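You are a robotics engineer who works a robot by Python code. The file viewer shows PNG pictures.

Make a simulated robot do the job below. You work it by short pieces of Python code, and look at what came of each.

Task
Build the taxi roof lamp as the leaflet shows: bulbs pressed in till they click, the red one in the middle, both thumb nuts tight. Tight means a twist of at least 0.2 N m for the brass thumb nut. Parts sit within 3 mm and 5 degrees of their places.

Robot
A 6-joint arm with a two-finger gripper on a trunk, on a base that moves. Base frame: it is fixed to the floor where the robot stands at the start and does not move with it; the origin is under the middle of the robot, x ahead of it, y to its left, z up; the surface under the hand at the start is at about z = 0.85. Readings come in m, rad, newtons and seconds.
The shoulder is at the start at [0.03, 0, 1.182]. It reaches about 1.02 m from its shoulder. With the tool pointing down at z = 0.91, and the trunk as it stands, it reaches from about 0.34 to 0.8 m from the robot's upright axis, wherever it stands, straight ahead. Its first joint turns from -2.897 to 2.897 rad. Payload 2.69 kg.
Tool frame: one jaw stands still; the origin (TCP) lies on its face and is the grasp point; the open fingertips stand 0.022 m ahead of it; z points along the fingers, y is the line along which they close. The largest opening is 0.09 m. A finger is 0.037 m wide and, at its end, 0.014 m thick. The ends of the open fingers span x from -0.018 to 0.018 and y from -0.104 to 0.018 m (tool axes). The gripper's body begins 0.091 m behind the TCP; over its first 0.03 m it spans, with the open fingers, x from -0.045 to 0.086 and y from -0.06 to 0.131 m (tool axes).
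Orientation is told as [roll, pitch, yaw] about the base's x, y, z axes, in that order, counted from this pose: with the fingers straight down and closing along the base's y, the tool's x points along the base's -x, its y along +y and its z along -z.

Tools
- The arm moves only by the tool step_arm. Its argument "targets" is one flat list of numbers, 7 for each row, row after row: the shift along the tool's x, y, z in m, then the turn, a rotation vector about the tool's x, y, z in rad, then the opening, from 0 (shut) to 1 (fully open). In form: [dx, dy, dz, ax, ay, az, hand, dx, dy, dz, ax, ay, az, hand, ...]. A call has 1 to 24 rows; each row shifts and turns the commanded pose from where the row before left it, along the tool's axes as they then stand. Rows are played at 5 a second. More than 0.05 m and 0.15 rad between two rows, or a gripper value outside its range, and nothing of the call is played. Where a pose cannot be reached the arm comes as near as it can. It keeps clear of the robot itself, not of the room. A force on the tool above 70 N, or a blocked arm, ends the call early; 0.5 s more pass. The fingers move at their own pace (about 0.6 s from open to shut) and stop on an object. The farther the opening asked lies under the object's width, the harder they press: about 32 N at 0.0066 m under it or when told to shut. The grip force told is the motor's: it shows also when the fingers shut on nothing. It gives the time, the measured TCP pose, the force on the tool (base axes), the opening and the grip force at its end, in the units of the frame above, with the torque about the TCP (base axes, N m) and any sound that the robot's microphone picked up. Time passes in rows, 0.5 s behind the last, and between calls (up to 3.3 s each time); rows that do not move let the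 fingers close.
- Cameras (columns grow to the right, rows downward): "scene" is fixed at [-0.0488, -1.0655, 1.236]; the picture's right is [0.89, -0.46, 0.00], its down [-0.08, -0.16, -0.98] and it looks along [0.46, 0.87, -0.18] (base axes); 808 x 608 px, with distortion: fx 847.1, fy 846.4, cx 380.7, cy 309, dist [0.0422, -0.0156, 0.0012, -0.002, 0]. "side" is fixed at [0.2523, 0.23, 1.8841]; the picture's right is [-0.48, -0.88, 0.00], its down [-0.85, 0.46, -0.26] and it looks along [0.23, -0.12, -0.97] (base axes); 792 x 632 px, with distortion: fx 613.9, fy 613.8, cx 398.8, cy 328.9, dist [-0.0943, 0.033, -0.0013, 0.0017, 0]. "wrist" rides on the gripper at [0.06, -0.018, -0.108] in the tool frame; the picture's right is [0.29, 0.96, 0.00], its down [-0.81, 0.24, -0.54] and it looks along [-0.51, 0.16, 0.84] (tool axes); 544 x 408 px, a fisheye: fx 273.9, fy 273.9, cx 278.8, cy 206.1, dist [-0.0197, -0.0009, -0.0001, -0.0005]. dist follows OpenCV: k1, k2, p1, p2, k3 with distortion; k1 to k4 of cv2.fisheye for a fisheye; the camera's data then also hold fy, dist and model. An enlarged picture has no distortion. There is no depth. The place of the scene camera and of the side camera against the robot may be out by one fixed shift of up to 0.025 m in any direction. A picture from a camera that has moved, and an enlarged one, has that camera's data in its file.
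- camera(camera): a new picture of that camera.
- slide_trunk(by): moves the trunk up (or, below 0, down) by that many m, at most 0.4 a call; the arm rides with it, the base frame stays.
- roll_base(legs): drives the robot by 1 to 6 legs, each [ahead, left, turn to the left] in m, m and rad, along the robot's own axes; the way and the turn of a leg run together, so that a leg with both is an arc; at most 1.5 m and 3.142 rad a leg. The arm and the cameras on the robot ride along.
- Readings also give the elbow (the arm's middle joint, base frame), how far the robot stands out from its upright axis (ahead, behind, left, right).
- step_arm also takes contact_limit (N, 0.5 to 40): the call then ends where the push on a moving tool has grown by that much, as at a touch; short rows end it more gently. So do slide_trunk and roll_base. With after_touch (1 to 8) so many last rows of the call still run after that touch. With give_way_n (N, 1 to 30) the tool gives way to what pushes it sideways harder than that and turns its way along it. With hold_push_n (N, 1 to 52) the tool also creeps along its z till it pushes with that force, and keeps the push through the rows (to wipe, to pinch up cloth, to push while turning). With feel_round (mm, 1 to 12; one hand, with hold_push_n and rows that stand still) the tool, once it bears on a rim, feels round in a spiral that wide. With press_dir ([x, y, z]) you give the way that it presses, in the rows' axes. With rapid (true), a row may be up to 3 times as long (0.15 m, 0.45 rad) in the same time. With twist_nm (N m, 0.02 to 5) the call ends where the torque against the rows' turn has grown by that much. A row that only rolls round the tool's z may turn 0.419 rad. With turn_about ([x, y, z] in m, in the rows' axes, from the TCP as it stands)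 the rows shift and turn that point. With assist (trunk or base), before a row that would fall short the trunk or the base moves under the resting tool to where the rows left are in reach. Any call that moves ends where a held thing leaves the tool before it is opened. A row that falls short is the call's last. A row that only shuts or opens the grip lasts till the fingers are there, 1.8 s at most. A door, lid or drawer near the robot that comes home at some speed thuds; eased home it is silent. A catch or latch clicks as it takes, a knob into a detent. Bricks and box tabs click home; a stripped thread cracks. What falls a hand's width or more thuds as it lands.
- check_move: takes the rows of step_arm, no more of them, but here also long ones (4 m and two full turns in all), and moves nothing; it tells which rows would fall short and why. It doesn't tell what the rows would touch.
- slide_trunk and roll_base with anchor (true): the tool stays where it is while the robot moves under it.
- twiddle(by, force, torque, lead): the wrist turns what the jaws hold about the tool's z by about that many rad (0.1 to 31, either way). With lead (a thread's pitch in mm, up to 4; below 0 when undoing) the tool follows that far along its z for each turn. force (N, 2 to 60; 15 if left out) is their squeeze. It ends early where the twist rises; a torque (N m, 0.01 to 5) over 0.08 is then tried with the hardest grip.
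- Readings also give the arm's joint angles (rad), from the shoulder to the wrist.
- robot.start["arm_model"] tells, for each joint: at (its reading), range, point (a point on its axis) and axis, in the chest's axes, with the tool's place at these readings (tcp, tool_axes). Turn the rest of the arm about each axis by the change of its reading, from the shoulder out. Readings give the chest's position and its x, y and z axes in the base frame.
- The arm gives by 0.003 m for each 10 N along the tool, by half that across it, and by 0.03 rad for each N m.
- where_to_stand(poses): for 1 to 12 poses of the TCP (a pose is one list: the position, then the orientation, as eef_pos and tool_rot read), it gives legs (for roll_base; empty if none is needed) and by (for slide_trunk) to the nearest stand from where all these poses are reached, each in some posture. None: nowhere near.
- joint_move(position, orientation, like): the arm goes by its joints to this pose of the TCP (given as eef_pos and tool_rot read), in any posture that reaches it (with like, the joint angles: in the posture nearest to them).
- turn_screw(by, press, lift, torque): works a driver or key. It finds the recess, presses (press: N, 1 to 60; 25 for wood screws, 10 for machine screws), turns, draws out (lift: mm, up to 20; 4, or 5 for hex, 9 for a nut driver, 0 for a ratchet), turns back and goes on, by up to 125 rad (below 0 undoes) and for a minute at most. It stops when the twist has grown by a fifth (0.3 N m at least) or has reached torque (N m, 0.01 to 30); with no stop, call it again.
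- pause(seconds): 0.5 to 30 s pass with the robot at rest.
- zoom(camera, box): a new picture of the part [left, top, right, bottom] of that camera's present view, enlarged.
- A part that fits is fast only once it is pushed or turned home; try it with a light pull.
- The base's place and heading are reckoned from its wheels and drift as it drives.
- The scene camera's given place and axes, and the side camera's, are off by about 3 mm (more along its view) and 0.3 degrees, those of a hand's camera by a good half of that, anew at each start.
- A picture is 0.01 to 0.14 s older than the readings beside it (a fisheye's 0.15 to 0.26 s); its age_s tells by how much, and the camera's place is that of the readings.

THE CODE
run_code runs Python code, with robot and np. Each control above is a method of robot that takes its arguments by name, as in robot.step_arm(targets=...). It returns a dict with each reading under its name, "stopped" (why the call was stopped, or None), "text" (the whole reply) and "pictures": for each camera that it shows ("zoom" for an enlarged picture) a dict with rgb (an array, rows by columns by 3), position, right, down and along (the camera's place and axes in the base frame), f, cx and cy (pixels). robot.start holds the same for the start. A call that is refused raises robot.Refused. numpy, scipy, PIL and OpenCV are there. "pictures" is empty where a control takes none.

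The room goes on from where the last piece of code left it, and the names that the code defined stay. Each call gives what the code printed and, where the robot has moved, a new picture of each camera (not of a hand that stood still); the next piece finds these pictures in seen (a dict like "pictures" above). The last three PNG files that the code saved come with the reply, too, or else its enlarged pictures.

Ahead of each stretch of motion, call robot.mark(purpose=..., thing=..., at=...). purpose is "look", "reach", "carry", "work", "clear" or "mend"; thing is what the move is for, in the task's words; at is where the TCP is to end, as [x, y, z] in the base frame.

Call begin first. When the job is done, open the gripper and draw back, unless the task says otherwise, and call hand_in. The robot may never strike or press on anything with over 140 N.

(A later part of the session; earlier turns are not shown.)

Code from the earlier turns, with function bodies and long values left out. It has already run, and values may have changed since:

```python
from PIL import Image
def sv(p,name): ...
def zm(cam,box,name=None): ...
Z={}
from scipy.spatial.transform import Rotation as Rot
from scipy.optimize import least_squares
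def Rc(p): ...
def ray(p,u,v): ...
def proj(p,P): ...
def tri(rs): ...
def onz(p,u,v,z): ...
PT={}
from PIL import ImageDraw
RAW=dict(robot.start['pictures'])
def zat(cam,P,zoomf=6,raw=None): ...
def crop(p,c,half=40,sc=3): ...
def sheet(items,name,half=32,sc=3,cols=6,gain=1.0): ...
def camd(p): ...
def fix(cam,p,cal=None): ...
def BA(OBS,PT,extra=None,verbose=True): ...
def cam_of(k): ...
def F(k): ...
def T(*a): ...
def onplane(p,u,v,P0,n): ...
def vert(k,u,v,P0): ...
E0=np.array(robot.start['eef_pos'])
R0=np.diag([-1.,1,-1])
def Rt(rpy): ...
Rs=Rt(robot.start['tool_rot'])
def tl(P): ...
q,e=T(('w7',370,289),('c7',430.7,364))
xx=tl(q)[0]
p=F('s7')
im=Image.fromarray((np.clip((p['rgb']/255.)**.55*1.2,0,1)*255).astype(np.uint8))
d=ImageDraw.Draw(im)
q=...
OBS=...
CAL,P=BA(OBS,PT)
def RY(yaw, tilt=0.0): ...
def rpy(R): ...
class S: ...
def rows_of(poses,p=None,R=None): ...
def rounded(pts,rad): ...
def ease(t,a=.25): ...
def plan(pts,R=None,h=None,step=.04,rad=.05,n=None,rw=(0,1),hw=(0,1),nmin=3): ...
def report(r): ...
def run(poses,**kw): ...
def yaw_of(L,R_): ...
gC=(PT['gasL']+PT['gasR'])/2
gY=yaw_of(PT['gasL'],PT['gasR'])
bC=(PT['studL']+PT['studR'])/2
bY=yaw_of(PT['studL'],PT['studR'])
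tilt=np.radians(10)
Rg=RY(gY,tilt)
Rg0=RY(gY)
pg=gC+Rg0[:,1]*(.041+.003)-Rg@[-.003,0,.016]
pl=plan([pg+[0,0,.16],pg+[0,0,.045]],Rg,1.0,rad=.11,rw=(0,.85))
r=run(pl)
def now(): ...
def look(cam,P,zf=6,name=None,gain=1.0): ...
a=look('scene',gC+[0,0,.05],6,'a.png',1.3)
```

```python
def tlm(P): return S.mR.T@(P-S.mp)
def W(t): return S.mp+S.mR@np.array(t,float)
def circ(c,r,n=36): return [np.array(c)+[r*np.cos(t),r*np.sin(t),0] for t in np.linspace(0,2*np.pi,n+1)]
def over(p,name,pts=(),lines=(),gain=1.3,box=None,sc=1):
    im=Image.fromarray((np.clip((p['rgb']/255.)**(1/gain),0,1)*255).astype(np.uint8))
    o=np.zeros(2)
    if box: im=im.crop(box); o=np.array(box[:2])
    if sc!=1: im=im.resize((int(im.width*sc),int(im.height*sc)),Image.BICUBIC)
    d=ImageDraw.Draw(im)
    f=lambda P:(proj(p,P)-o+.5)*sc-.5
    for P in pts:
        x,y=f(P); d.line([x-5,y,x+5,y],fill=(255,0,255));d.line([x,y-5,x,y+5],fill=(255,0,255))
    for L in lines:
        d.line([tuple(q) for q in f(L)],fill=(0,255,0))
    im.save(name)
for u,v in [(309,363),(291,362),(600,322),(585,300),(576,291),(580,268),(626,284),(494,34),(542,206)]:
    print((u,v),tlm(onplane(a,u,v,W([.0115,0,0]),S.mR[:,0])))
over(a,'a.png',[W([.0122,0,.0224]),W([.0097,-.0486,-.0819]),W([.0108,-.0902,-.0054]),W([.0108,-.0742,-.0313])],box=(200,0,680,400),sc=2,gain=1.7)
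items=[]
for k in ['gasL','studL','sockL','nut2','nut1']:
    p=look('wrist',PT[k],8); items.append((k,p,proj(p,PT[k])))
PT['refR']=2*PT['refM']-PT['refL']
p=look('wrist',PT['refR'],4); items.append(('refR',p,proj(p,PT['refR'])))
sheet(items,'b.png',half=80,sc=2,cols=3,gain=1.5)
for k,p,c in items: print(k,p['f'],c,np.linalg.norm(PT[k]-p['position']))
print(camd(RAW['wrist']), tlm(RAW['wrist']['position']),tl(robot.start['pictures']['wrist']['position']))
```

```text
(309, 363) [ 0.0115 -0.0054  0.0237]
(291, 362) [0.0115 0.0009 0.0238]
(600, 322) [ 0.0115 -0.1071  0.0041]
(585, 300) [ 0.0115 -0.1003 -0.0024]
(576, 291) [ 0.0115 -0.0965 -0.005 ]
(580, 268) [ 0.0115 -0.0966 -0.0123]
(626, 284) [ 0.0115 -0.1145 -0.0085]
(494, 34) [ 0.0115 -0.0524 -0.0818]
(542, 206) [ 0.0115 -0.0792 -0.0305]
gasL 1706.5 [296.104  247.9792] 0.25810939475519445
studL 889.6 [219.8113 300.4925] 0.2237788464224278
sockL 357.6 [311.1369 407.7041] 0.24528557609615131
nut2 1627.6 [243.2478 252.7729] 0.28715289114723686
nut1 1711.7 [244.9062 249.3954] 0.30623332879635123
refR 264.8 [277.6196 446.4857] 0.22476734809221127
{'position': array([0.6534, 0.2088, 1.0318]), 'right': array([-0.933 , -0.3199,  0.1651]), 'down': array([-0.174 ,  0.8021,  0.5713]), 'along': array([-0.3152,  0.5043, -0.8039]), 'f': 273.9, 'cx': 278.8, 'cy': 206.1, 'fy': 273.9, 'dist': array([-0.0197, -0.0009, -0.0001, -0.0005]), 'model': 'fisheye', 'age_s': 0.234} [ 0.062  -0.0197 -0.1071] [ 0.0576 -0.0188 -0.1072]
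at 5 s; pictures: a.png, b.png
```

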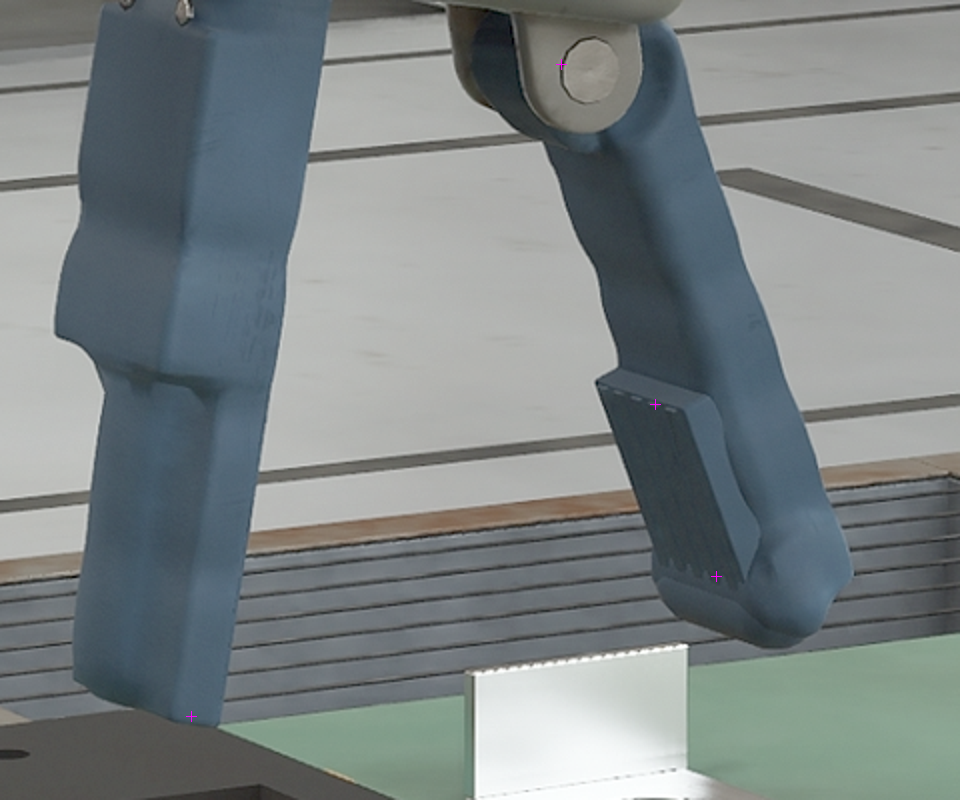

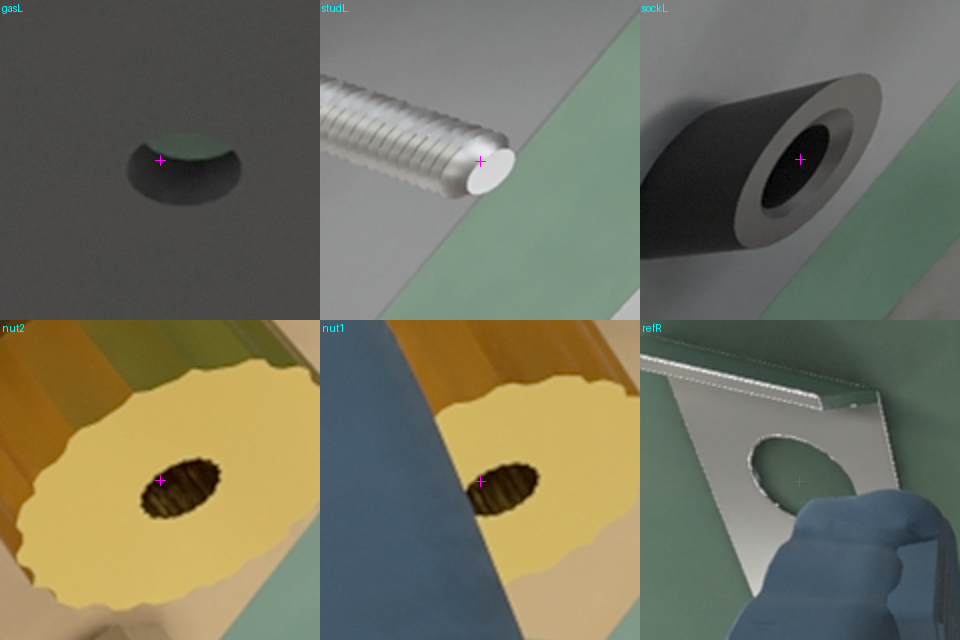

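```python
r=robot.camera(camera='wrist'); print(r['text'], [k for k in r])
w0=robot.start['pictures']['wrist']; w1=RAW['wrist']
print(Rc(w0)@Rs); print(Rc(w1)@S.mR); print(Rc(w1)@S.R)
AM=robot.start['arm_model']
def FK(q):
    p=np.array(AM['tcp']); R=np.array(AM['tool_axes']).T
    for j in range(6,-1,-1):
        ax=np.array(AM['axis'][j])
        if np.linalg.norm(ax)<.5: continue
        Q=Rot.from_rotvec(ax/np.linalg.norm(ax)*(q[j]-AM['at'][j])).as_matrix(); c=np.array(AM['point'][j])
        p=c+Q@(p-c); R=Q@R
    return p,R
for rr in (robot.start,S.last):
    p,R=FK(rr['joint angles']); C=np.array(rr['chest axes']).T
    print(rr['joint angles'],rr['eef_pos'],rr['tool_rot'],p,C@p+rr['chest position'])
print(camd(seen['wrist']))
```

```text
taken ['stopped', 'text', 'taken', 'pictures']
[[ 0.2889  0.9574 -0.0006]
 [-0.8085  0.2436 -0.5358]
 [-0.5128  0.1553  0.8444]]
[[ 0.2886  0.9574  0.0004]
 [-0.808   0.2438 -0.5364]
 [-0.5137  0.1545  0.844 ]]
[[ 0.2884  0.9575  0.0012]
 [-0.8075  0.2439 -0.5371]
 [-0.5146  0.1539  0.8435]]
[0.267, 0.469, 0.0, 1.496, 0.0, 1.173, -0.267] [0.5924, -0.1548, 1.1777] [0.0, 0.001, 0.0] [ 0.5861 -0.1523  0.0013] [ 0.5898 -0.1545  1.1804]
[-0.408, 0.99, 0.0, 1.262, 0.075, 1.049, -1.237] [0.6134, 0.2696, 0.9298] [0.174, -0.001, 1.604] [ 0.6077  0.2685 -0.2477] [0.6115 0.2703 0.9317]
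{'position': array([0.6534, 0.2088, 1.0318]), 'right': array([-0.933 , -0.3199,  0.1651]), 'down': array([-0.174 ,  0.8021,  0.5713]), 'along': array([-0.3152,  0.5043, -0.8039]), 'f': 273.9, 'cx': 278.8, 'cy': 206.1, 'fy': 273.9, 'dist': array([-0.0197, -0.0009, -0.0001, -0.0005]), 'model': 'fisheye', 'age_s': 0.234}
at 5 s; pictures: none, as the robot has not moved
```

```python
Mnom=Rot.from_matrix([Rc(w0)@Rs,Rc(w1)@S.mR]).mean().as_matrix()  # camera axes (rows) in the tool frame
mnom=np.array([.06,-.018,-.108])
VIEWS={}
def addview(n,cp,cR,rp,rR,w,sig=.0006): VIEWS[n]=dict(cp=cp.copy(),cR=cR.copy(),rp=rp.copy(),rR=rR.copy(),w=camd(w),sig=sig)
addview(0,E0,Rs,E0,Rs,w0); addview(1,S.p,S.R,S.mp,S.mR,w1)
O2=[(c,p,('t_pad' if k=='pad0' else k),uv,s,0) for c,p,k,uv,s in OBS]
for (k,p,c),d in zip(items,[(12,4.5),(5.5,5),(4,1.25),(10.2,4.2),(10.5,4.5)]): O2.append(('wrist',camd(p),k,c+d,.7,1))
def unfix(cam,p):
    q=camd(p)
    for k in ('position','right','down','along'): q[k]=robot.start['pictures'][cam][k]
    return q
O2+=[('scene',unfix('scene',a),'t_pad',np.array([309,363.]),1.5,1),('scene',unfix('scene',a),'t_piv',np.array([494,34.5]),1.,1),('scene',unfix('scene',a),'t_mp',np.array([542,205.]),1.5,1),
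('scene',camd(Z['c7']),'t_piv',np.array([366,114.]),2.,0),('wrist',camd(Z['w5']),'t_piv',np.array([312,474.]),3.,0),('scene',camd(Z['c7']),'t_mp',np.array([430.7,364]),1.5,0),('wrist',camd(Z['w7']),'t_mp',np.array([370,289.]),2.,0)]
PT.update(t_pad=np.array([.015,0,.022]),t_piv=np.array([.012,-.048,-.082]),t_mp=np.array([.013,-.074,-.031]))
class M: pass
def wcam(p,tp,tR,m=None):
    m=M.m if m is None else m
    q=dict(p); q['position']=tp+tR@(mnom+m[:3]); q['right'],q['down'],q['along']=Rot.from_rotvec(m[3:]).as_matrix()@Mnom@tR.T
    return q
def BA2(verbose=True):
    global CAL
    ns=sorted({o[2] for o in O2}); vs=list(VIEWS)
    def unpack(x):
        s=x[:3]; cal={'side':x[3:9]+np.r_[s,0,0,0],'scene':x[9:15]+np.r_[s,0,0,0],'wrist':np.zeros(6)}
        m=x[15:21]; d=x[21:24]; k=24
        V={v:(VIEWS[v]['cp']+d+x[k+6*i:k+6*i+3],Rot.from_rotvec(x[k+6*i+3:k+6*i+6]).as_matrix()@VIEWS[v]['rR']) for i,v in enumerate(vs)}
        k+=6*len(vs)
        return cal,m,d,V,{n:x[k+3*i:k+3+3*i] for i,n in enumerate(ns)}
    def res(x):
        cal,m,d,V,P=unpack(x); r=[]
        C={c:fix(c,robot.start['pictures'][c],cal) for c in ('side','scene')}
        for v in vs: C[v]=wcam({},*V[v],m)
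        C={k:(q['position'],np.array([q['right'],q['down'],q['along']])) for k,q in C.items()}
        for cam,p,k,uv,s,v in O2:
            X=V[v][0]+V[v][1]@P[k] if k.startswith('t_') else P[k]
            o,R=C[v if cam=='wrist' else cam]; c=R@(X-o)
            r+=[(c[0]/c[2]*p['f']+p['cx']-uv[0])/s,(c[1]/c[2]*p['f']+p['cy']-uv[1])/s]
        r+=list(x[:3]/0.015)+list(x[3:6]/.003)+list(x[6:9]/.004)+list(x[9:12]/.003)+list(x[12:15]/.004)+list(m[:3]/.0015)+list(m[3:]/.0025)
        for i,v in enumerate(vs):
            w=VIEWS[v]; e=x[24+6*i:30+6*i]
            r+=list(e[:3]/w['sig'])+list(e[3:]/.0015)+list((V[v][0]-w['rp'])/.002)+list((V[v][0]+V[v][1]@mnom-w['w']['position'])/.002)
        r+=list((P['t_pad']-[.015,0,.022])/[.001,.0005,.0005])
        for A,B in [('studL','studR'),('gasL','gasR'),('domeL','domeR'),('red','wh2'),('gasL','wash1')]: r.append((P[A][2]-P[B][2])/.0002)
        return np.array(r)
    x0=np.r_[np.zeros(24+6*len(vs)),np.concatenate([PT[n] for n in ns])]
    s=least_squares(res,x0,x_scale=0.001,method='lm')
    CAL,M.m,M.d,M.V,P=unpack(s.x)
    if verbose:
        print('cost',s.cost,len(s.fun)-len(x0),'mount',M.m,'d',M.d)
        for i,v in enumerate(vs): print(' view',v,M.V[v][0],s.x[24+6*i:30+6*i]*1000)
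        for i,o in enumerate(O2):
            e=s.fun[2*i:2*i+2]
            if np.abs(e).max()>2: print('  resid',o[0],o[2],o[5],e)
        for k in P: print(k,P[k],((P[k]-PT[k])*1000).round(1))
    PT.update(P)
BA2()
```

```text
cost 16.517971719642482 90 mount [-0.0001 -0.0004  0.     -0.0001 -0.     -0.0001] d [0.0006 0.0001 0.0004]
 view 0 [ 0.5932 -0.1547  1.1777] [ 0.2838 -0.0564 -0.4016  0.897   0.5094  0.6007]
 view 1 [0.6146 0.2683 0.9287] [-0.2838  0.0564  0.4016  0.3766 -0.697  -0.6644]
domeL [ 0.624  -0.0566  0.8545] [-1.4  0.4  0.1]
domeR [ 0.6498 -0.3257  0.8546] [-1.4 -0.1 -0.1]
gasL [0.6497 0.4087 0.8672] [-1.2  1.1  0.1]
gasR [0.6587 0.1382 0.8672] [-1.3  0.7  0. ]
nut1 [0.4533 0.379  0.8712] [-1.6  1.1  0.2]
nut2 [0.4481 0.3332 0.8712] [-1.6  1.1  0.2]
red [ 0.4512 -0.2548  0.9015] [-1.8  0.1  0.1]
refL [0.7588 0.3805 0.8511] [-1.1  1.1 -0. ]
refM [0.7623 0.3305 0.8512] [-1.1  1.  -0. ]
sockL [0.4689 0.1166 0.8974] [-1.6  0.7  0.3]
sockM [0.4705 0.0666 0.8973] [-1.6  0.7  0.2]
sockR [0.4723 0.0166 0.8974] [-1.7  0.6  0.2]
studL [0.466  0.2019 0.9072] [-1.6  1.1  0.1]
studR [ 0.4751 -0.0685  0.9072] [-1.7  0.4  0.2]
t_mp [ 0.0131 -0.0741 -0.032 ] [ 0.1 -0.1 -1. ]
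t_pad [0.0144 0.0002 0.022 ] [-0.6  0.2  0. ]
t_piv [ 0.0121 -0.0484 -0.0828] [ 0.1 -0.4 -0.8]
wash1 [0.4977 0.3946 0.8671] [-1.5  1.2  0.2]
wash2 [0.4994 0.3425 0.8672] [-1.5  1.1  0.2]
wh1 [ 0.5013 -0.253   0.9016] [-1.7  0.1  0.1]
wh2 [ 0.5513 -0.2513  0.9015] [-1.6  0.1  0.2]
at 5 s; pictures: none, as the robot has not moved
```

```python
gC=(PT['gasL']+PT['gasR'])/2; gY=yaw_of(PT['gasL'],PT['gasR'])
bC=(PT['studL']+PT['studR'])/2; bY=yaw_of(PT['studL'],PT['studR'])
Rg=RY(gY,tilt); Rg0=RY(gY)
pg=gC+Rg0[:,1]*(.041+.0007)-Rg@[0,0,.0147]
def hold(pl,h,n=1):
    q,Q,_=pl[-1] if pl else (S.p,S.R,S.h)
    return list(pl)+[(q,Q,h)]*n
pl=plan([pg-M.d+Rg0[:,1]*.002+[0,0,.012],pg-M.d],Rg,n=5,rad=.006)
pl=hold(pl,.076/.09,2)
r=run(pl)
def tp(): return S.p+M.d
def look(cam,P,zf=6,name=None,gain=1.3):
    if cam=='wrist':
        p=zat(cam,P,zf,raw=wcam(RAW[cam],tp(),S.mR)); p=wcam(p,tp(),S.mR)
    else: p=fix(cam,zat(cam,P,zf,raw=fix(cam,RAW[cam])))
    if name: Image.fromarray((np.clip((p['rgb']/255.)**(1/gain),0,1)*255).astype(np.uint8)).save(name)
    return p
def W(t): return tp()+S.mR@np.array(t,float)
def tlm(P): return S.mR.T@(P-tp())
now()
a=look('scene',gC+[0,0,.02],6)
over(a,'a.png',[W(PT['t_pad']),W(PT['t_piv']),PT['gasL'],PT['gasR']],gain=1.7,sc=1.5)
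```

```text
clock: 7.1
eef_pos: [0.6158, 0.2734, 0.8829]
tool_rot: [0.178, 0.001, 1.604]
ft_force: [0.4, 0.2, 0.2]
mean force: [0.37, -0.1, 0.37]
torque: [0.06, 0.01, -0.01]
opening: 0.0782
grip_force: 12.4
joint angles: [-0.415, 1.073, 0.0, 1.23, 0.077, 1.002, -1.236]
elbow: [0.3725, 0.1505, 1.3409]
joints allow a turn about the tool's z of: [4.189, -1.745]
trunk travel left (down, up): [-0.251, 0.289]
robot x, y, heading: [-0.0011, -0.0024, -0.005]
stands out: [0.716, 0.27, 0.329, 0.27]
chest position: [0.0049, 0.0023, 1.182]
chest axes: [[1.0, 0.0, -0.0039], [0.0, 1.0, -0.0016], [0.0039, 0.0016, 1.0]]
  meas-cmd mm [1.3068 1.3962 1.6722] rot mrad [-1.1148  3.4319 -0.1658]
at 7 s; pictures: scene, wrist, side, a.png
```

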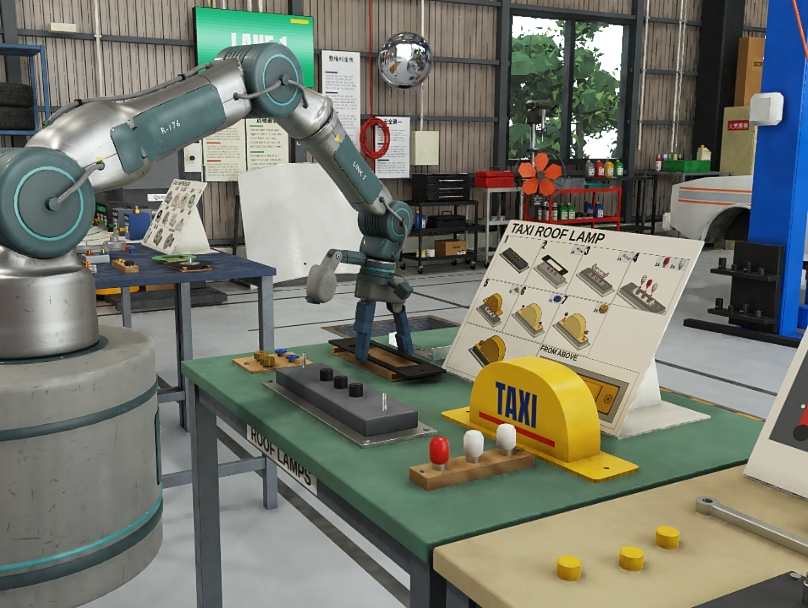

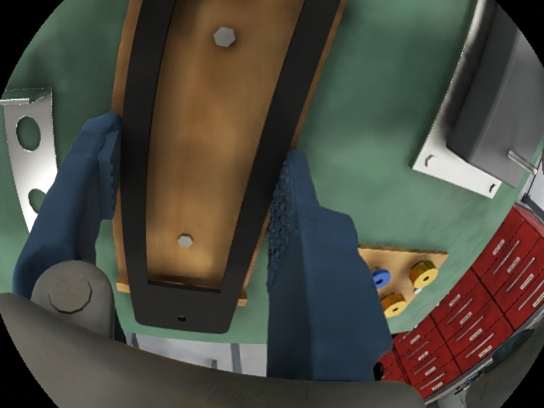

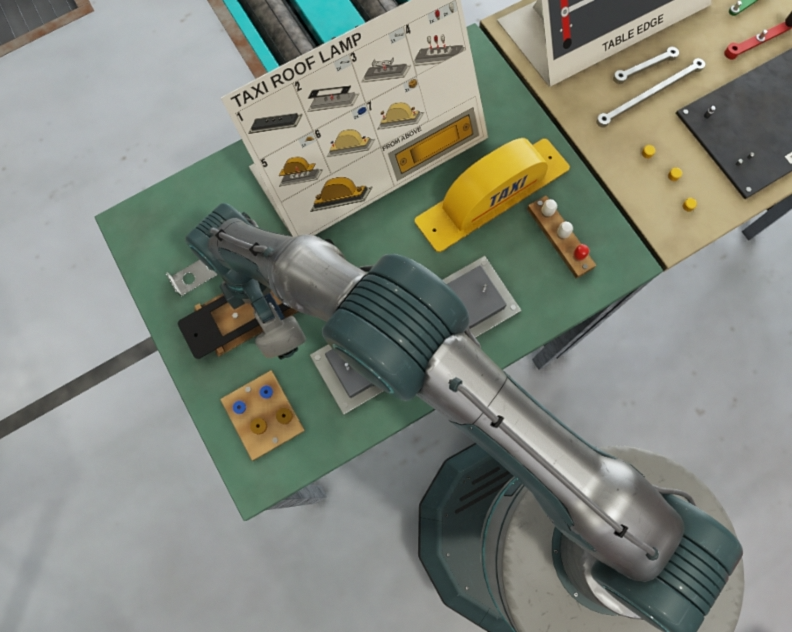

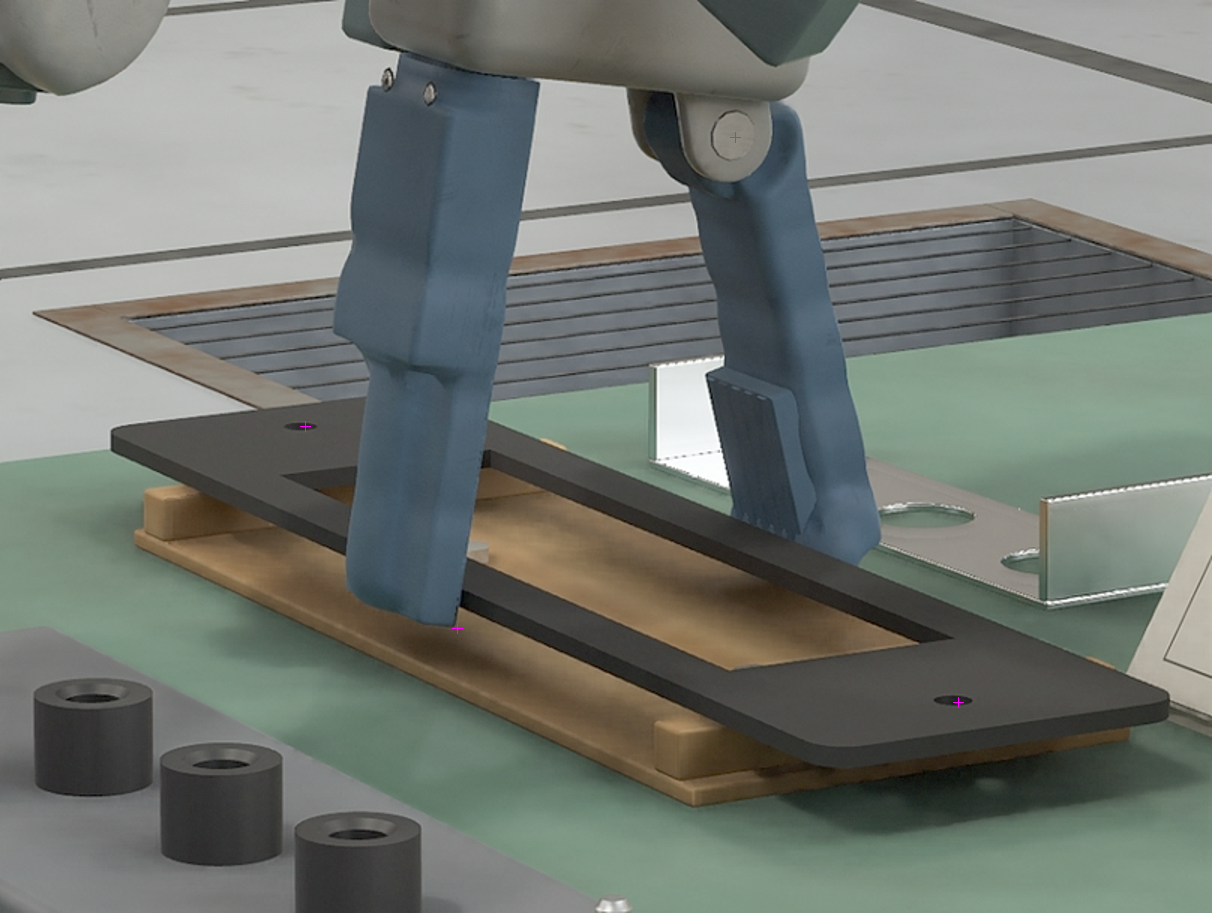

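```python
gt=S.R.T@(gC+Rg0[:,1]*.001-tp())   # gasket's top centre in the tool frame
Rb=RY(bY,tilt)
pb=np.r_[bC[:2],.8815+.004]-Rb@gt-M.d
robot.mark(purpose='carry',thing='gasket',at=[float(x) for x in pb])
hov=pb+[0,0,.0257+.007]
pl=plan([S.p+[0,0,.075],hov+[0,0,.028],hov],Rb,rad=[.055,.028],step=.032)
r=run(pl)
now()
hL=PT['studL']+[0,0,.011];hR=PT['studR']+[0,0,.011]
def views(lst,name='a.png',half=90,sc=2,cols=3,gain=1.6):
    out=[]
    for lab,cam,P,zf in lst:
        p=look(cam,P,zf); out.append((lab+' '+cam,p,proj(p,P)))
        print(len(out)-1,lab,cam,'mm per sheet px',round(1000*((P-p['position'])@p['along'])/p['f']/sc,3))
    sheet(out,name,half=half,sc=sc,cols=cols,gain=gain); return out
it=views([('hL','scene',hL,6),('hR','scene',hR,6),('hL','side',hL,6),('hR','side',hR,6),('hL','wrist',hL,6),('sockM','wrist',PT['sockM'],3)])
```

```text
clock: 11.2
eef_pos: [0.4321, 0.0675, 0.9327]
tool_rot: [0.178, -0.001, 1.604]
ft_force: [0.3, 0.7, -1.6]
torque: [-0.03, 0.05, -0.02]
opening: 0.0782
grip_force: 12.2
joint angles: [-0.154, 0.593, 0.0, 2.136, 0.037, 0.585, -1.484]
elbow: [0.2856, 0.0383, 1.4942]
joints allow a turn about the tool's z of: [4.363, -1.396]
trunk travel left (down, up): [-0.251, 0.289]
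robot x, y, heading: [-0.0011, -0.0024, -0.005]
stands out: [0.527, 0.27, 0.27, 0.27]
chest position: [0.0025, 0.0001, 1.1822]
chest axes: [[1.0, 0.0, -0.003], [0.0, 1.0, -0.0004], [0.003, 0.0004, 1.0]]
  meas-cmd mm [0.2035 2.256  0.4513] rot mrad [ 0.8835  3.4986 -0.4718]
0 hL scene mm per sheet px 0.138
1 hR scene mm per sheet px 0.117
2 hL side mm per sheet px 0.136
3 hR side mm per sheet px 0.141
4 hL wrist mm per sheet px 0.087
5 sockM wrist mm per sheet px 0.114
at 11 s; pictures: scene, wrist, side, a.png
```

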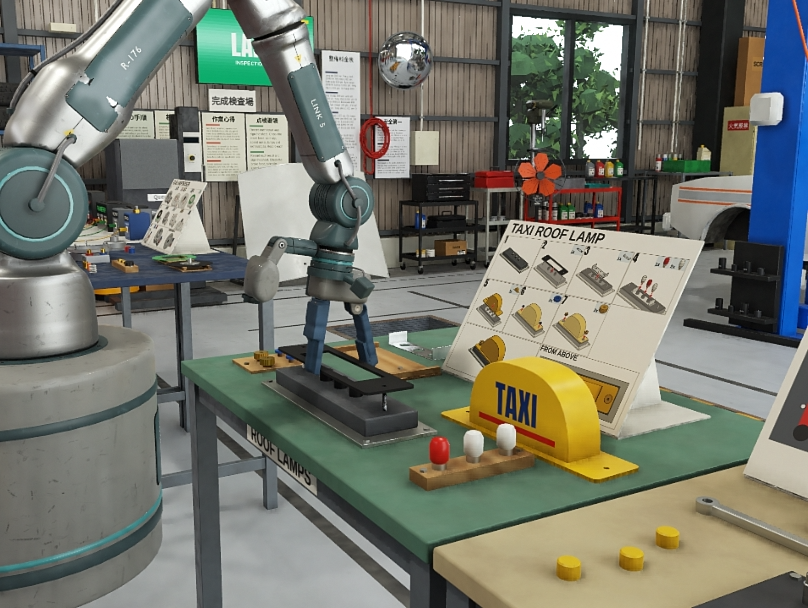

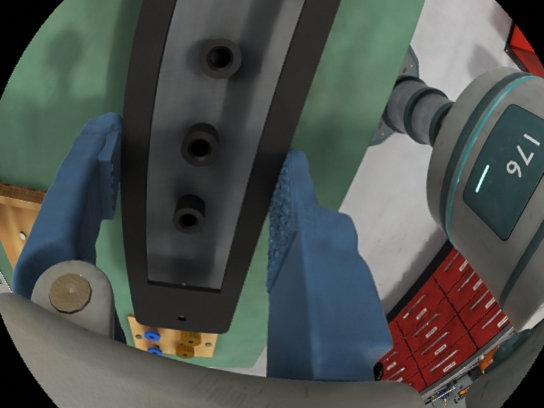

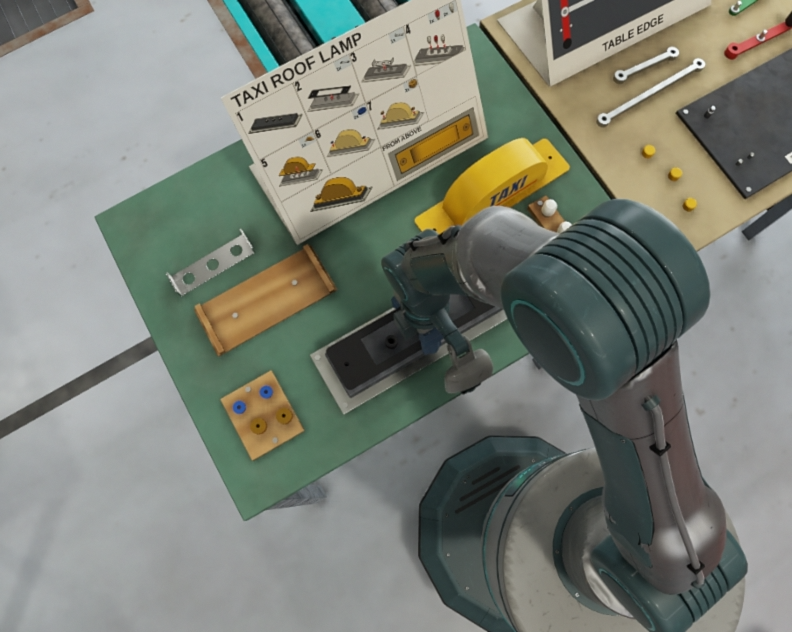

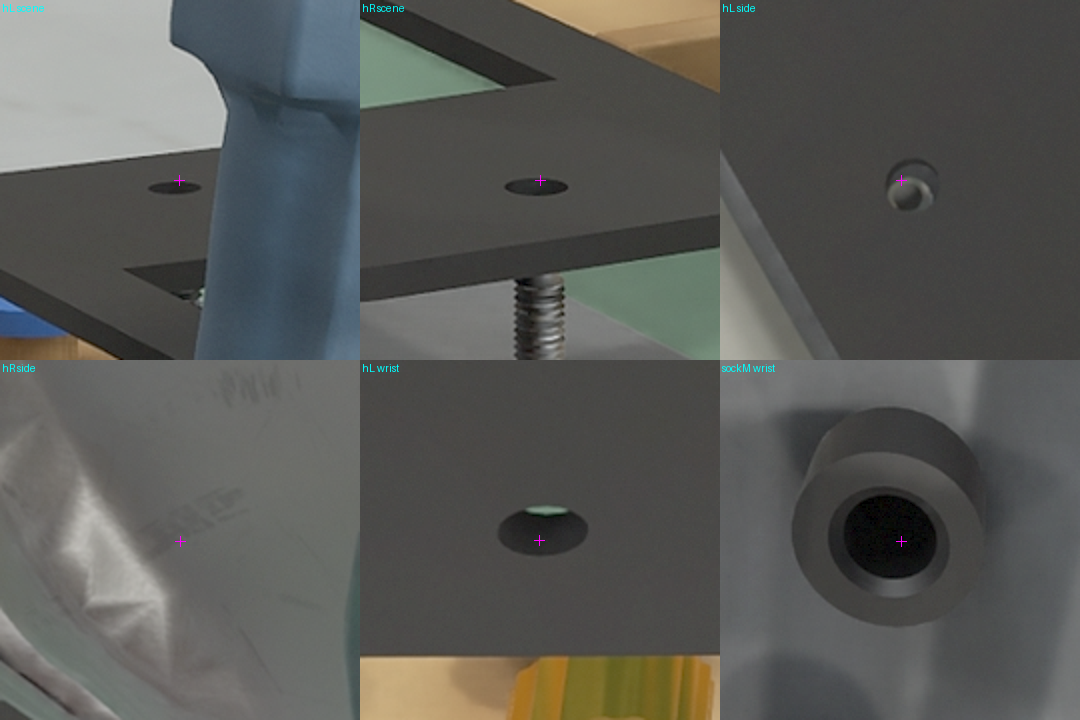

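```python
def rr(it,i,d,sc=2): 
    _,p,c=it[i]; return ray(p,c[0]+d[0]/sc,c[1]+d[1]/sc)
L,e=tri([rr(it,0,(-5,7)),rr(it,2,(10,4.5))]); print((L-hL)*1000,e)
def at_dist(ry,L,D,near):
    o,d=ry; b=d@(o-L); c=(o-L)@(o-L)-D*D; ts=[-b-np.sqrt(b*b-c),-b+np.sqrt(b*b-c)]
    return min([o+t*d for t in ts],key=lambda q:np.linalg.norm(q-near))
Rr=at_dist(rr(it,1,(-4,6)),L,np.linalg.norm(hL-hR),hR); print((Rr-hR)*1000)
it2=views([('sockL','wrist',PT['sockL'],3),('sockR','wrist',PT['sockR'],3),('wash2','wrist',PT['wash2'],5),('pad','scene',W(PT['t_pad']),6),('piv','scene',W(PT['t_piv']),6),('nut1','wrist',PT['nut1'],5)])
V2=(S.p.copy(),S.R.copy(),S.mp.copy(),S.mR.copy(),RAW['wrist'])
```

```text
[-1.0917 -0.9052 -0.6739] [np.float64(3.831044434990884e-05), np.float64(3.83104443499071e-05)]
[-1.003  -0.902  -0.3636]
0 sockL wrist mm per sheet px 0.129
1 sockR wrist mm per sheet px 0.109
2 wash2 wrist mm per sheet px 0.198
3 pad scene mm per sheet px 0.125
4 piv scene mm per sheet px 0.126
5 nut1 wrist mm per sheet px 0.216
at 11 s; pictures: a.png
```

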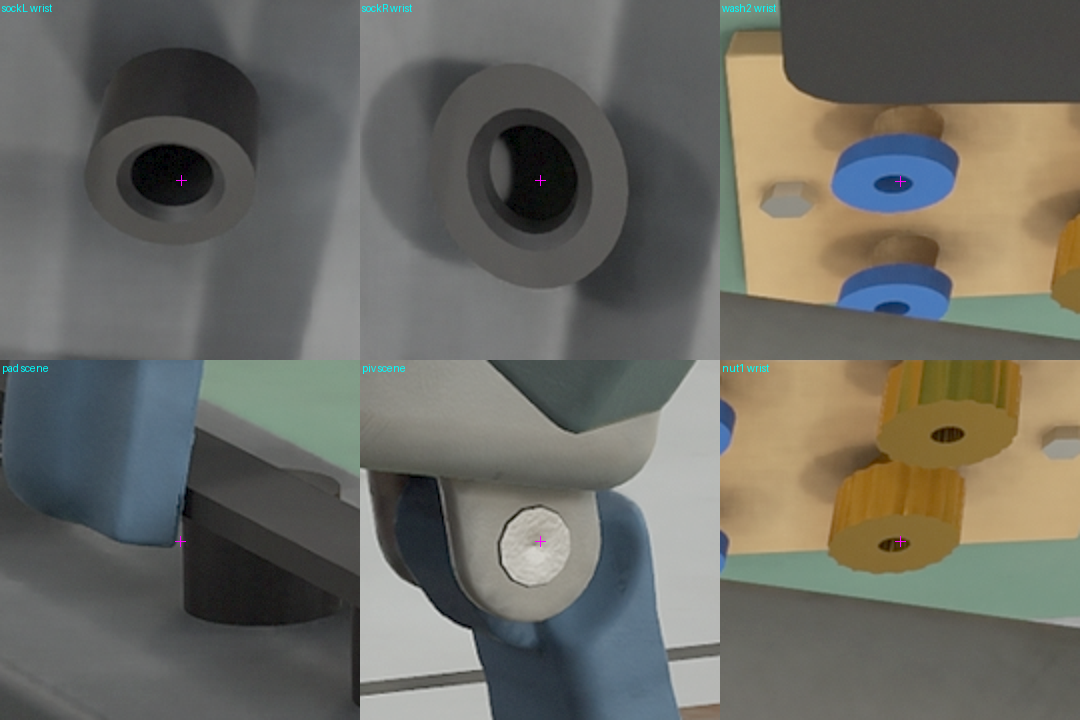

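```python
def addobs(v,it,i,k,d,s=.7,sc=2):
    lab,p,c=it[i]; cam=lab.split()[-1]
    O2.append((cam,camd(p),k,c+np.array(d)/sc,s,v))
addview(2,*V2,sig=.001)
addobs(2,it,5,'sockM',(-11.7,2.5))
for i,k,d,s in [(0,'sockL',(-10,1),.7),(1,'sockR',(-10,1),.7),(2,'wash2',(-6.5,3),.7),(3,'t_pad',(-4,5),1.5),(4,'t_piv',(-5,5),.8),(5,'nut1',(-6,3),.7)]: addobs(2,it2,i,k,d,s)
c=np.array([.00105,.0009,0])
p0=S.p.copy()
pl=[(p0+c+[0,0,-dz],S.R,S.h) for dz in [.002,.005,.008,.011,.015,.019,.023,.026,.029,.0315]]
r=run(pl,contact_limit=2.5)
now()
it=views([('L','scene',PT['studL']-[0,0,.02],6),('R','scene',PT['studR']-[0,0,.02],6),('L','side',PT['studL'],6),('pad','scene',W(PT['t_pad']),6),('piv','scene',W(PT['t_piv']),6),('sockM','wrist',PT['sockM'],3)])
```

```text
clock: 13.7
eef_pos: [0.4311, 0.068, 0.9068]
tool_rot: [0.176, -0.001, 1.604]
ft_force: [-0.3, 0.1, -0.3]
torque: [0.04, 0.06, -0.03]
opening: 0.0782
grip_force: 12.2
joint angles: [-0.155, 0.653, 0.0, 2.133, 0.042, 0.527, -1.485]
elbow: [0.3049, 0.0441, 1.4813]
joints allow a turn about the tool's z of: [4.363, -1.396]
trunk travel left (down, up): [-0.251, 0.289]
robot x, y, heading: [-0.0011, -0.0024, -0.005]
stands out: [0.528, 0.27, 0.27, 0.27]
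chest position: [0.0025, 0.0001, 1.1822]
chest axes: [[1.0, 0.0, -0.0029], [0.0, 1.0, -0.0004], [0.0029, 0.0004, 1.0]]
stopped in row 10: the force on the tool changed by as much as was asked; the commanded pose now lies on the row's line, as far along as the tool got
  meas-cmd mm [-1.8465  1.856   6.0513] rot mrad [ 0.9504  1.4997 -0.4728]
0 L scene mm per sheet px 0.139
1 R scene mm per sheet px 0.117
2 L side mm per sheet px 0.138
3 pad scene mm per sheet px 0.125
4 piv scene mm per sheet px 0.128
5 sockM wrist mm per sheet px 0.089
at 14 s; pictures: scene, wrist, side, a.png
```

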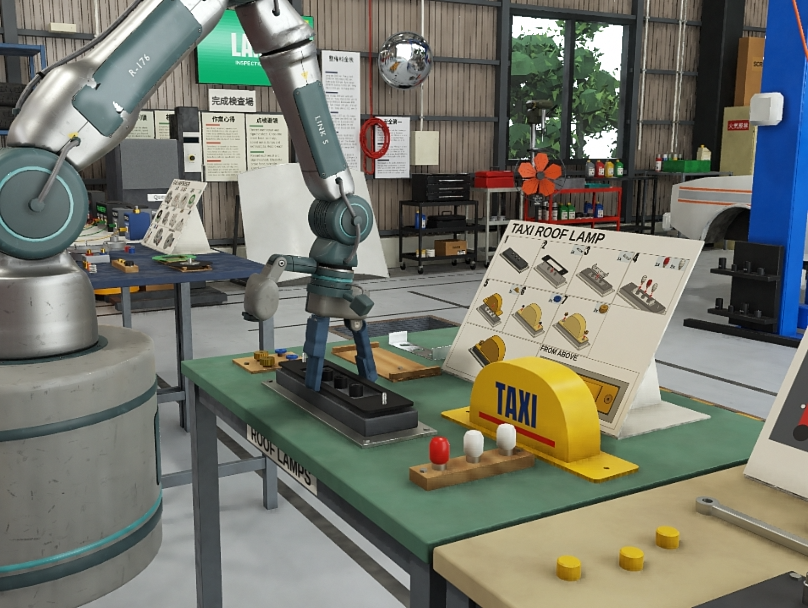

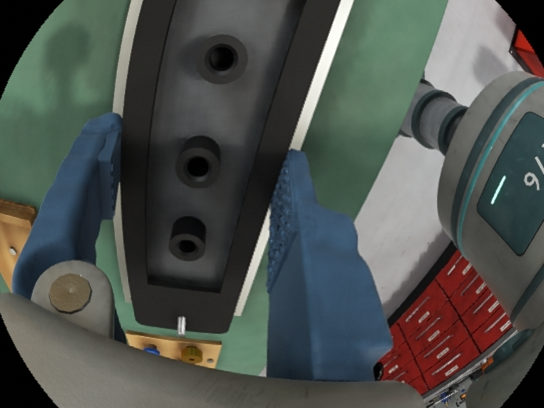

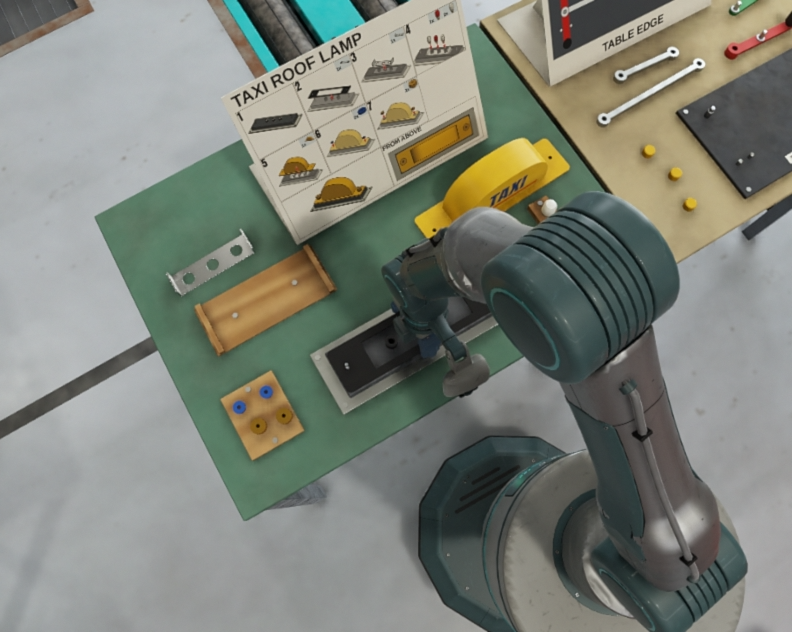

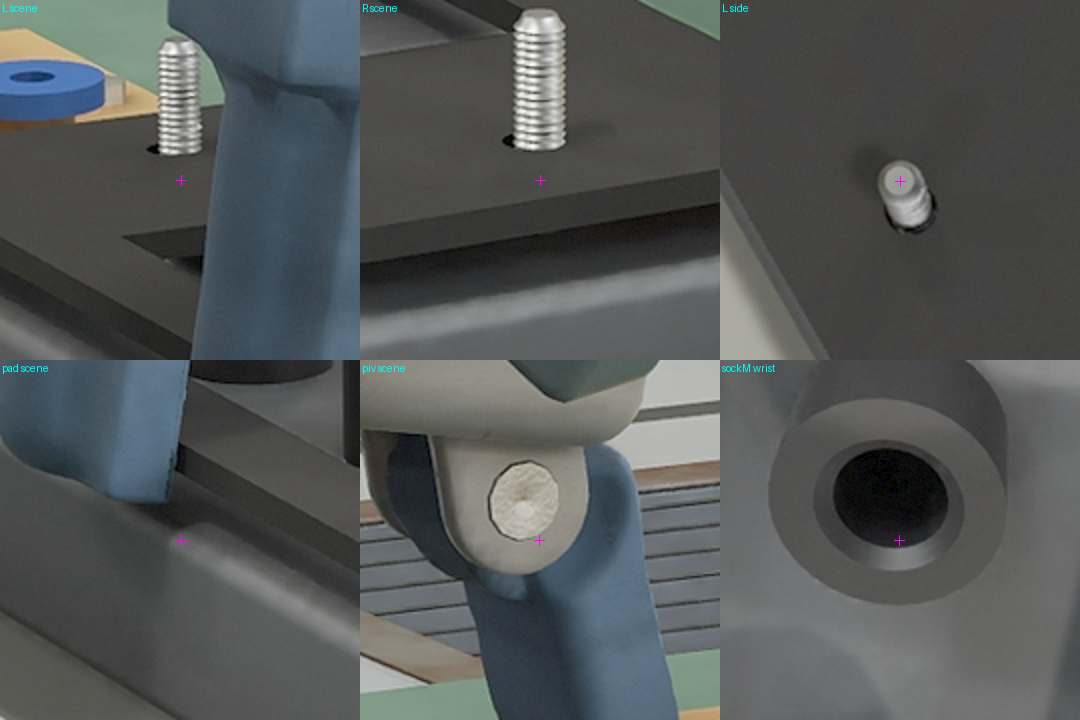

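```python
S.p=S.p+[0,0,.0051]
addview(3,S.p,S.R,S.mp,S.mR,RAW['wrist'],sig=.0012)
addobs(3,it,3,'t_pad',(-14,-38),1.5); addobs(3,it,4,'t_piv',(-15,-39.5),.8); addobs(3,it,5,'sockM',(-10,-32),1.)
VIEWS[0]['sig']=VIEWS[1]['sig']=.001
BA2()
def line3(a,b):
    ns=[];os=[]
    for k,p1,p2 in (a,b):
        o,d1=ray(F(k),*p1); _,d2=ray(F(k),*p2); ns.append(np.cross(d1,d2)); os.append(o)
    return lambda z: np.linalg.solve(np.array(ns+[[0,0,1]]),[ns[0]@os[0],ns[1]@os[1],z])
Z['c8']=zm('scene',[440,210,710,440]); Z['s8']=zm('side',[220,0,500,240])
print('leaflet TL',T(('c8',236,26),('s8',39,262)),'BL',T(('s1',541,134),('c1',702,365)))
def tl0(P): return M.V[0][1].T@(P-M.V[0][0])
for c in [(144,148),(163,205),(166,119)]:
    for s in [(682,338),(750,407),(720,292)]:
        q,e=T(('c6',*c),('s7',*s))
        if e<.002: print(c,s,tl0(q),e)
a=look('side',PT['refM'],6,'a.png',1.0); b=look('scene',PT['refM'],6,'b.png',1.0); c=look('scene',W([.06,-.018,-.12]),6,'c.png')
```

```text
cost 21.6236716061854 122 mount [ 0.     -0.0002  0.0002 -0.0002 -0.0001  0.0001] d [0.0003 0.0007 0.0004]
 view 0 [ 0.5935 -0.1541  1.1775] [ 0.8473 -0.0075 -0.5745  1.0081  0.4366  0.583 ]
 view 1 [0.6147 0.2688 0.9289] [ 0.0722 -0.105   0.6148  0.5729 -0.6647 -0.6674]
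 view 2 [0.4318 0.0657 0.9325] [-0.3636 -0.2785 -0.168   0.2898  0.87    0.1387]
 view 3 [0.4324 0.0674 0.9065] [-0.8005  0.563   0.1838 -0.4793 -0.8678 -0.0026]
domeL [ 0.624  -0.0559  0.8548] [-0.1  0.7  0.3]
domeR [ 0.6497 -0.3246  0.8548] [-0.   1.1  0.3]
gasL [0.6495 0.4087 0.8675] [-0.2 -0.   0.3]
gasR [0.6586 0.1386 0.8675] [-0.1  0.4  0.3]
nut1 [0.4534 0.379  0.8716] [ 0.1 -0.   0.3]
nut2 [0.4483 0.3333 0.8715] [0.1 0.1 0.3]
red [ 0.4515 -0.2538  0.9017] [0.2 0.9 0.2]
refL [0.7584 0.3805 0.8515] [-0.4  0.   0.4]
refM [0.762  0.3306 0.8515] [-0.3  0.1  0.4]
sockL [0.469  0.117  0.8976] [0.2 0.3 0.2]
sockM [0.4706 0.0671 0.8976] [0.2 0.5 0.3]
sockR [0.4725 0.0171 0.8976] [0.1 0.5 0.2]
studL [0.4662 0.2021 0.9075] [0.1 0.3 0.2]
studR [ 0.4753 -0.0679  0.9075] [0.2 0.7 0.2]
t_mp [ 0.0133 -0.0738 -0.032 ] [0.2 0.3 0.1]
t_pad [0.0146 0.0004 0.022 ] [ 0.2  0.1 -0. ]
t_piv [ 0.0123 -0.0481 -0.0827] [0.1 0.3 0.1]
wash1 [0.4978 0.3946 0.8675] [ 0.  -0.   0.3]
wash2 [0.4994 0.3426 0.8676] [0.  0.1 0.3]
wh1 [ 0.5014 -0.252   0.9018] [0.2 0.9 0.2]
wh2 [ 0.5514 -0.2504  0.9017] [0.1 0.9 0.2]
leaflet TL (array([0.8703, 0.1859, 1.1144]), np.float64(0.0004)) BL (array([0.7198, 0.1767, 0.8559]), np.float64(0.0004))
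(163, 205) (750, 407) [ 0.0742 -0.0147 -0.1043] 0.0004
(166, 119) (720, 292) [ 0.0649 -0.0032 -0.1341] 0.0019
at 14 s; pictures: a.png, b.png, c.png
```

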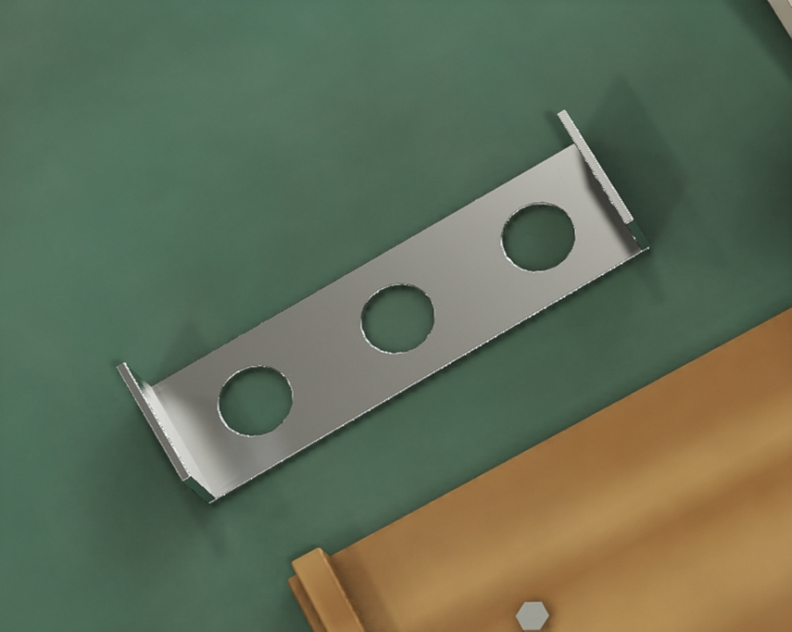

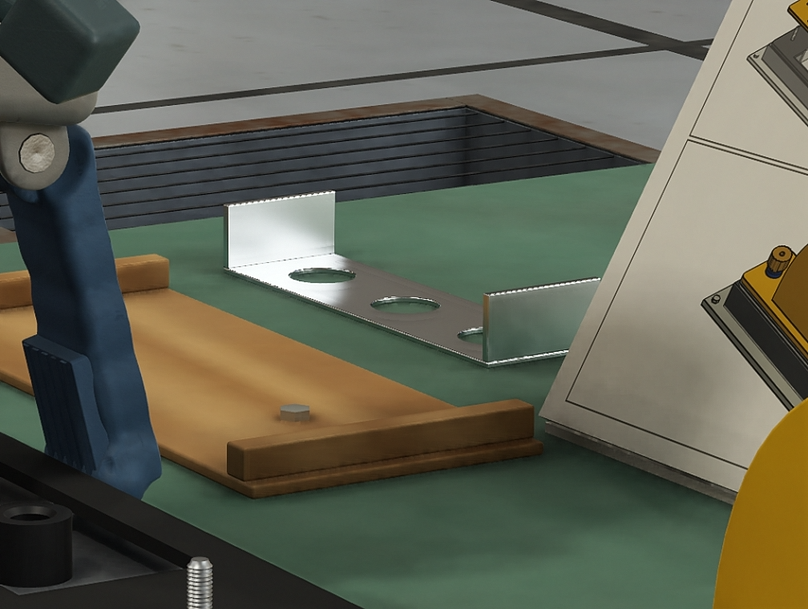

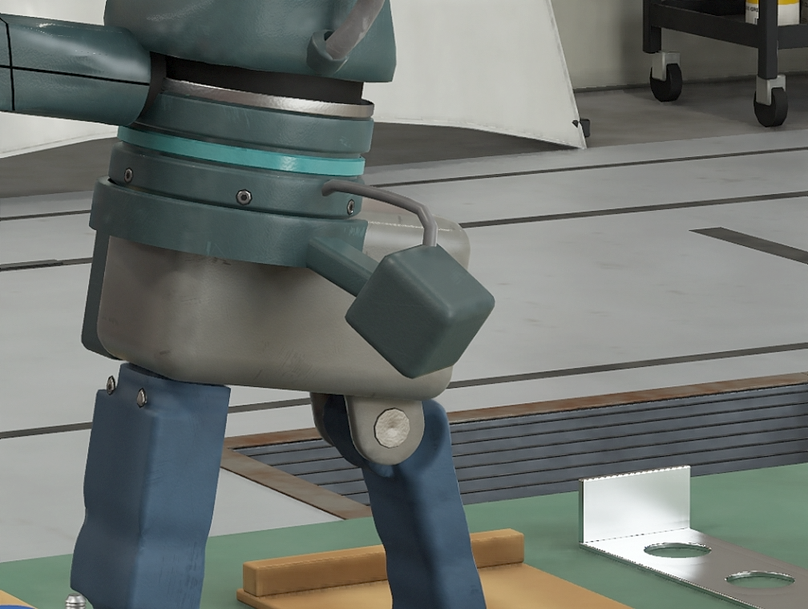

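```python
wA,wB=onz(a,562,112,.8733),onz(a,629,221,.8733); print(wA,wB,np.linalg.norm(wA-wB))
h1,h2,h3=[onz(a,u,v,.8515) for u,v in [(255,400.5),(397.5,318.5),(538,236)]]; print(h1,h2,h3)
rY=yaw_of(h1,h3); wC=(wA+wB)/2; print(np.degrees(rY),wC,np.linalg.norm((wC-h2)[:2]))
lean=np.radians(8)
def RL(yaw): return RY(yaw)@Rot.from_euler('y',lean).as_matrix()
Rr_=RL(rY); Rr0=RY(rY); print('tool z',Rr_[:,2])
pr=np.r_[wC[:2],.8557]+Rr0[:,1]*(.022+.0007)-Rr_@[-.001,0,.022]
print('TCP',pr,'camera corners',[pr+Rr_@t for t in ([.086,-.02,-.12],[.08,-.036,-.115],[.068,-.034,-.10])])
def mark(p,t,at): robot.mark(purpose=p,thing=t,at=[round(float(x),4) for x in at])
up=S.p+Rb[:,1]*.001+[0,0,.04]
mark('clear','gasket',up)
S0h=S.h; pl=hold([],1.0,2); S.h=1.0; pl+=plan([up],n=3)
r=run(pl)
pl=plan([S.p+[0.02,0.013,.03],pr-M.d+[0,0,.10],pr-M.d+Rr0[:,1]*.003+[0,0,.03]],Rr_,.058/.09,rad=[.03,.065])
ck=robot.check_move(targets=rows_of(pl+[(pr-M.d,Rr_,.6)]))['text']; print(ck)
if ck.startswith('every'):
    mark('reach','reflector',pr); r=run(pl)
    now()
    it=views([('pad','scene',W(PT['t_pad']),6),('piv','scene',W(PT['t_piv']),6),('refM','wrist',PT['refM'],3),('refL','wrist',PT['refL'],3),('wA','wrist',wA,3),('wB','wrist',wB,3)])
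    look('scene',bC,4,'b.png')
```

```text
[0.7893 0.2556 0.8733] [0.7464 0.2528 0.8733] 0.04303209282020679
[0.7587 0.3806 0.8515] [0.7622 0.3307 0.8515] [0.7663 0.2807 0.8515]
94.31968794890001 [0.7679 0.2542 0.8733] 0.0767439410615299
tool z [ 0.0105 -0.1388 -0.9903]
TCP [0.7451 0.2546 0.8776] camera corners [array([0.7702, 0.1878, 1.0084]), array([0.7857, 0.1942, 1.0026]), array([0.783 , 0.2039, 0.9861])]
clock: 15.3
eef_pos: [0.4317, 0.0666, 0.9452]
tool_rot: [0.176, 0.001, 1.604]
ft_force: [0.0, 0.2, -0.3]
torque: [-0.02, 0.01, -0.01]
opening: 0.0902
grip_force: 0.1
joint angles: [-0.155, 0.562, 0.0, 2.138, 0.035, 0.614, -1.478]
elbow: [0.2743, 0.0353, 1.505]
joints allow a turn about the tool's z of: [4.363, -1.396]
trunk travel left (down, up): [-0.251, 0.289]
robot x, y, heading: [-0.0011, -0.0024, -0.005]
stands out: [0.539, 0.27, 0.27, 0.27]
chest position: [0.0022, -0.0, 1.1822]
chest axes: [[1.0, 0.0, -0.0027], [0.0, 1.0, -0.0003], [0.0027, 0.0003, 1.0]]
  meas-cmd mm [-0.2622  0.4891 -0.8224] rot mrad [-1.0485  1.4328 -0.4743]
every row is in reach
clock: 19.6
eef_pos: [0.7416, 0.2529, 0.9082]
tool_rot: [0.0, 0.141, 1.643]
ft_force: [-0.5, -0.1, 0.4]
torque: [0.0, -0.01, -0.02]
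opening: 0.0566
grip_force: 0.0
joint angles: [-0.386, 1.286, 0.0, 0.686, -0.145, 1.213, -1.203]
elbow: [0.4001, 0.1521, 1.2601]
joints allow a turn about the tool's z of: [4.189, -1.745]
trunk travel left (down, up): [-0.251, 0.289]
robot x, y, heading: [-0.0011, -0.0024, -0.005]
stands out: [0.818, 0.27, 0.345, 0.27]
chest position: [0.0056, 0.0015, 1.1816]
chest axes: [[1.0, 0.0, -0.0042], [0.0, 1.0, -0.0015], [0.0042, 0.0015, 1.0]]
  meas-cmd mm [-0.2351 -0.7026  0.995 ] rot mrad [-1.3699 -0.1013 -3.1891]
0 pad scene mm per sheet px 0.155
1 piv scene mm per sheet px 0.157
2 refM wrist mm per sheet px 0.15
3 refL wrist mm per sheet px 0.189
4 wA wrist mm per sheet px 0.12
5 wB wrist mm per sheet px 0.107
at 20 s; pictures: scene, wrist, side, a.png, b.png
```

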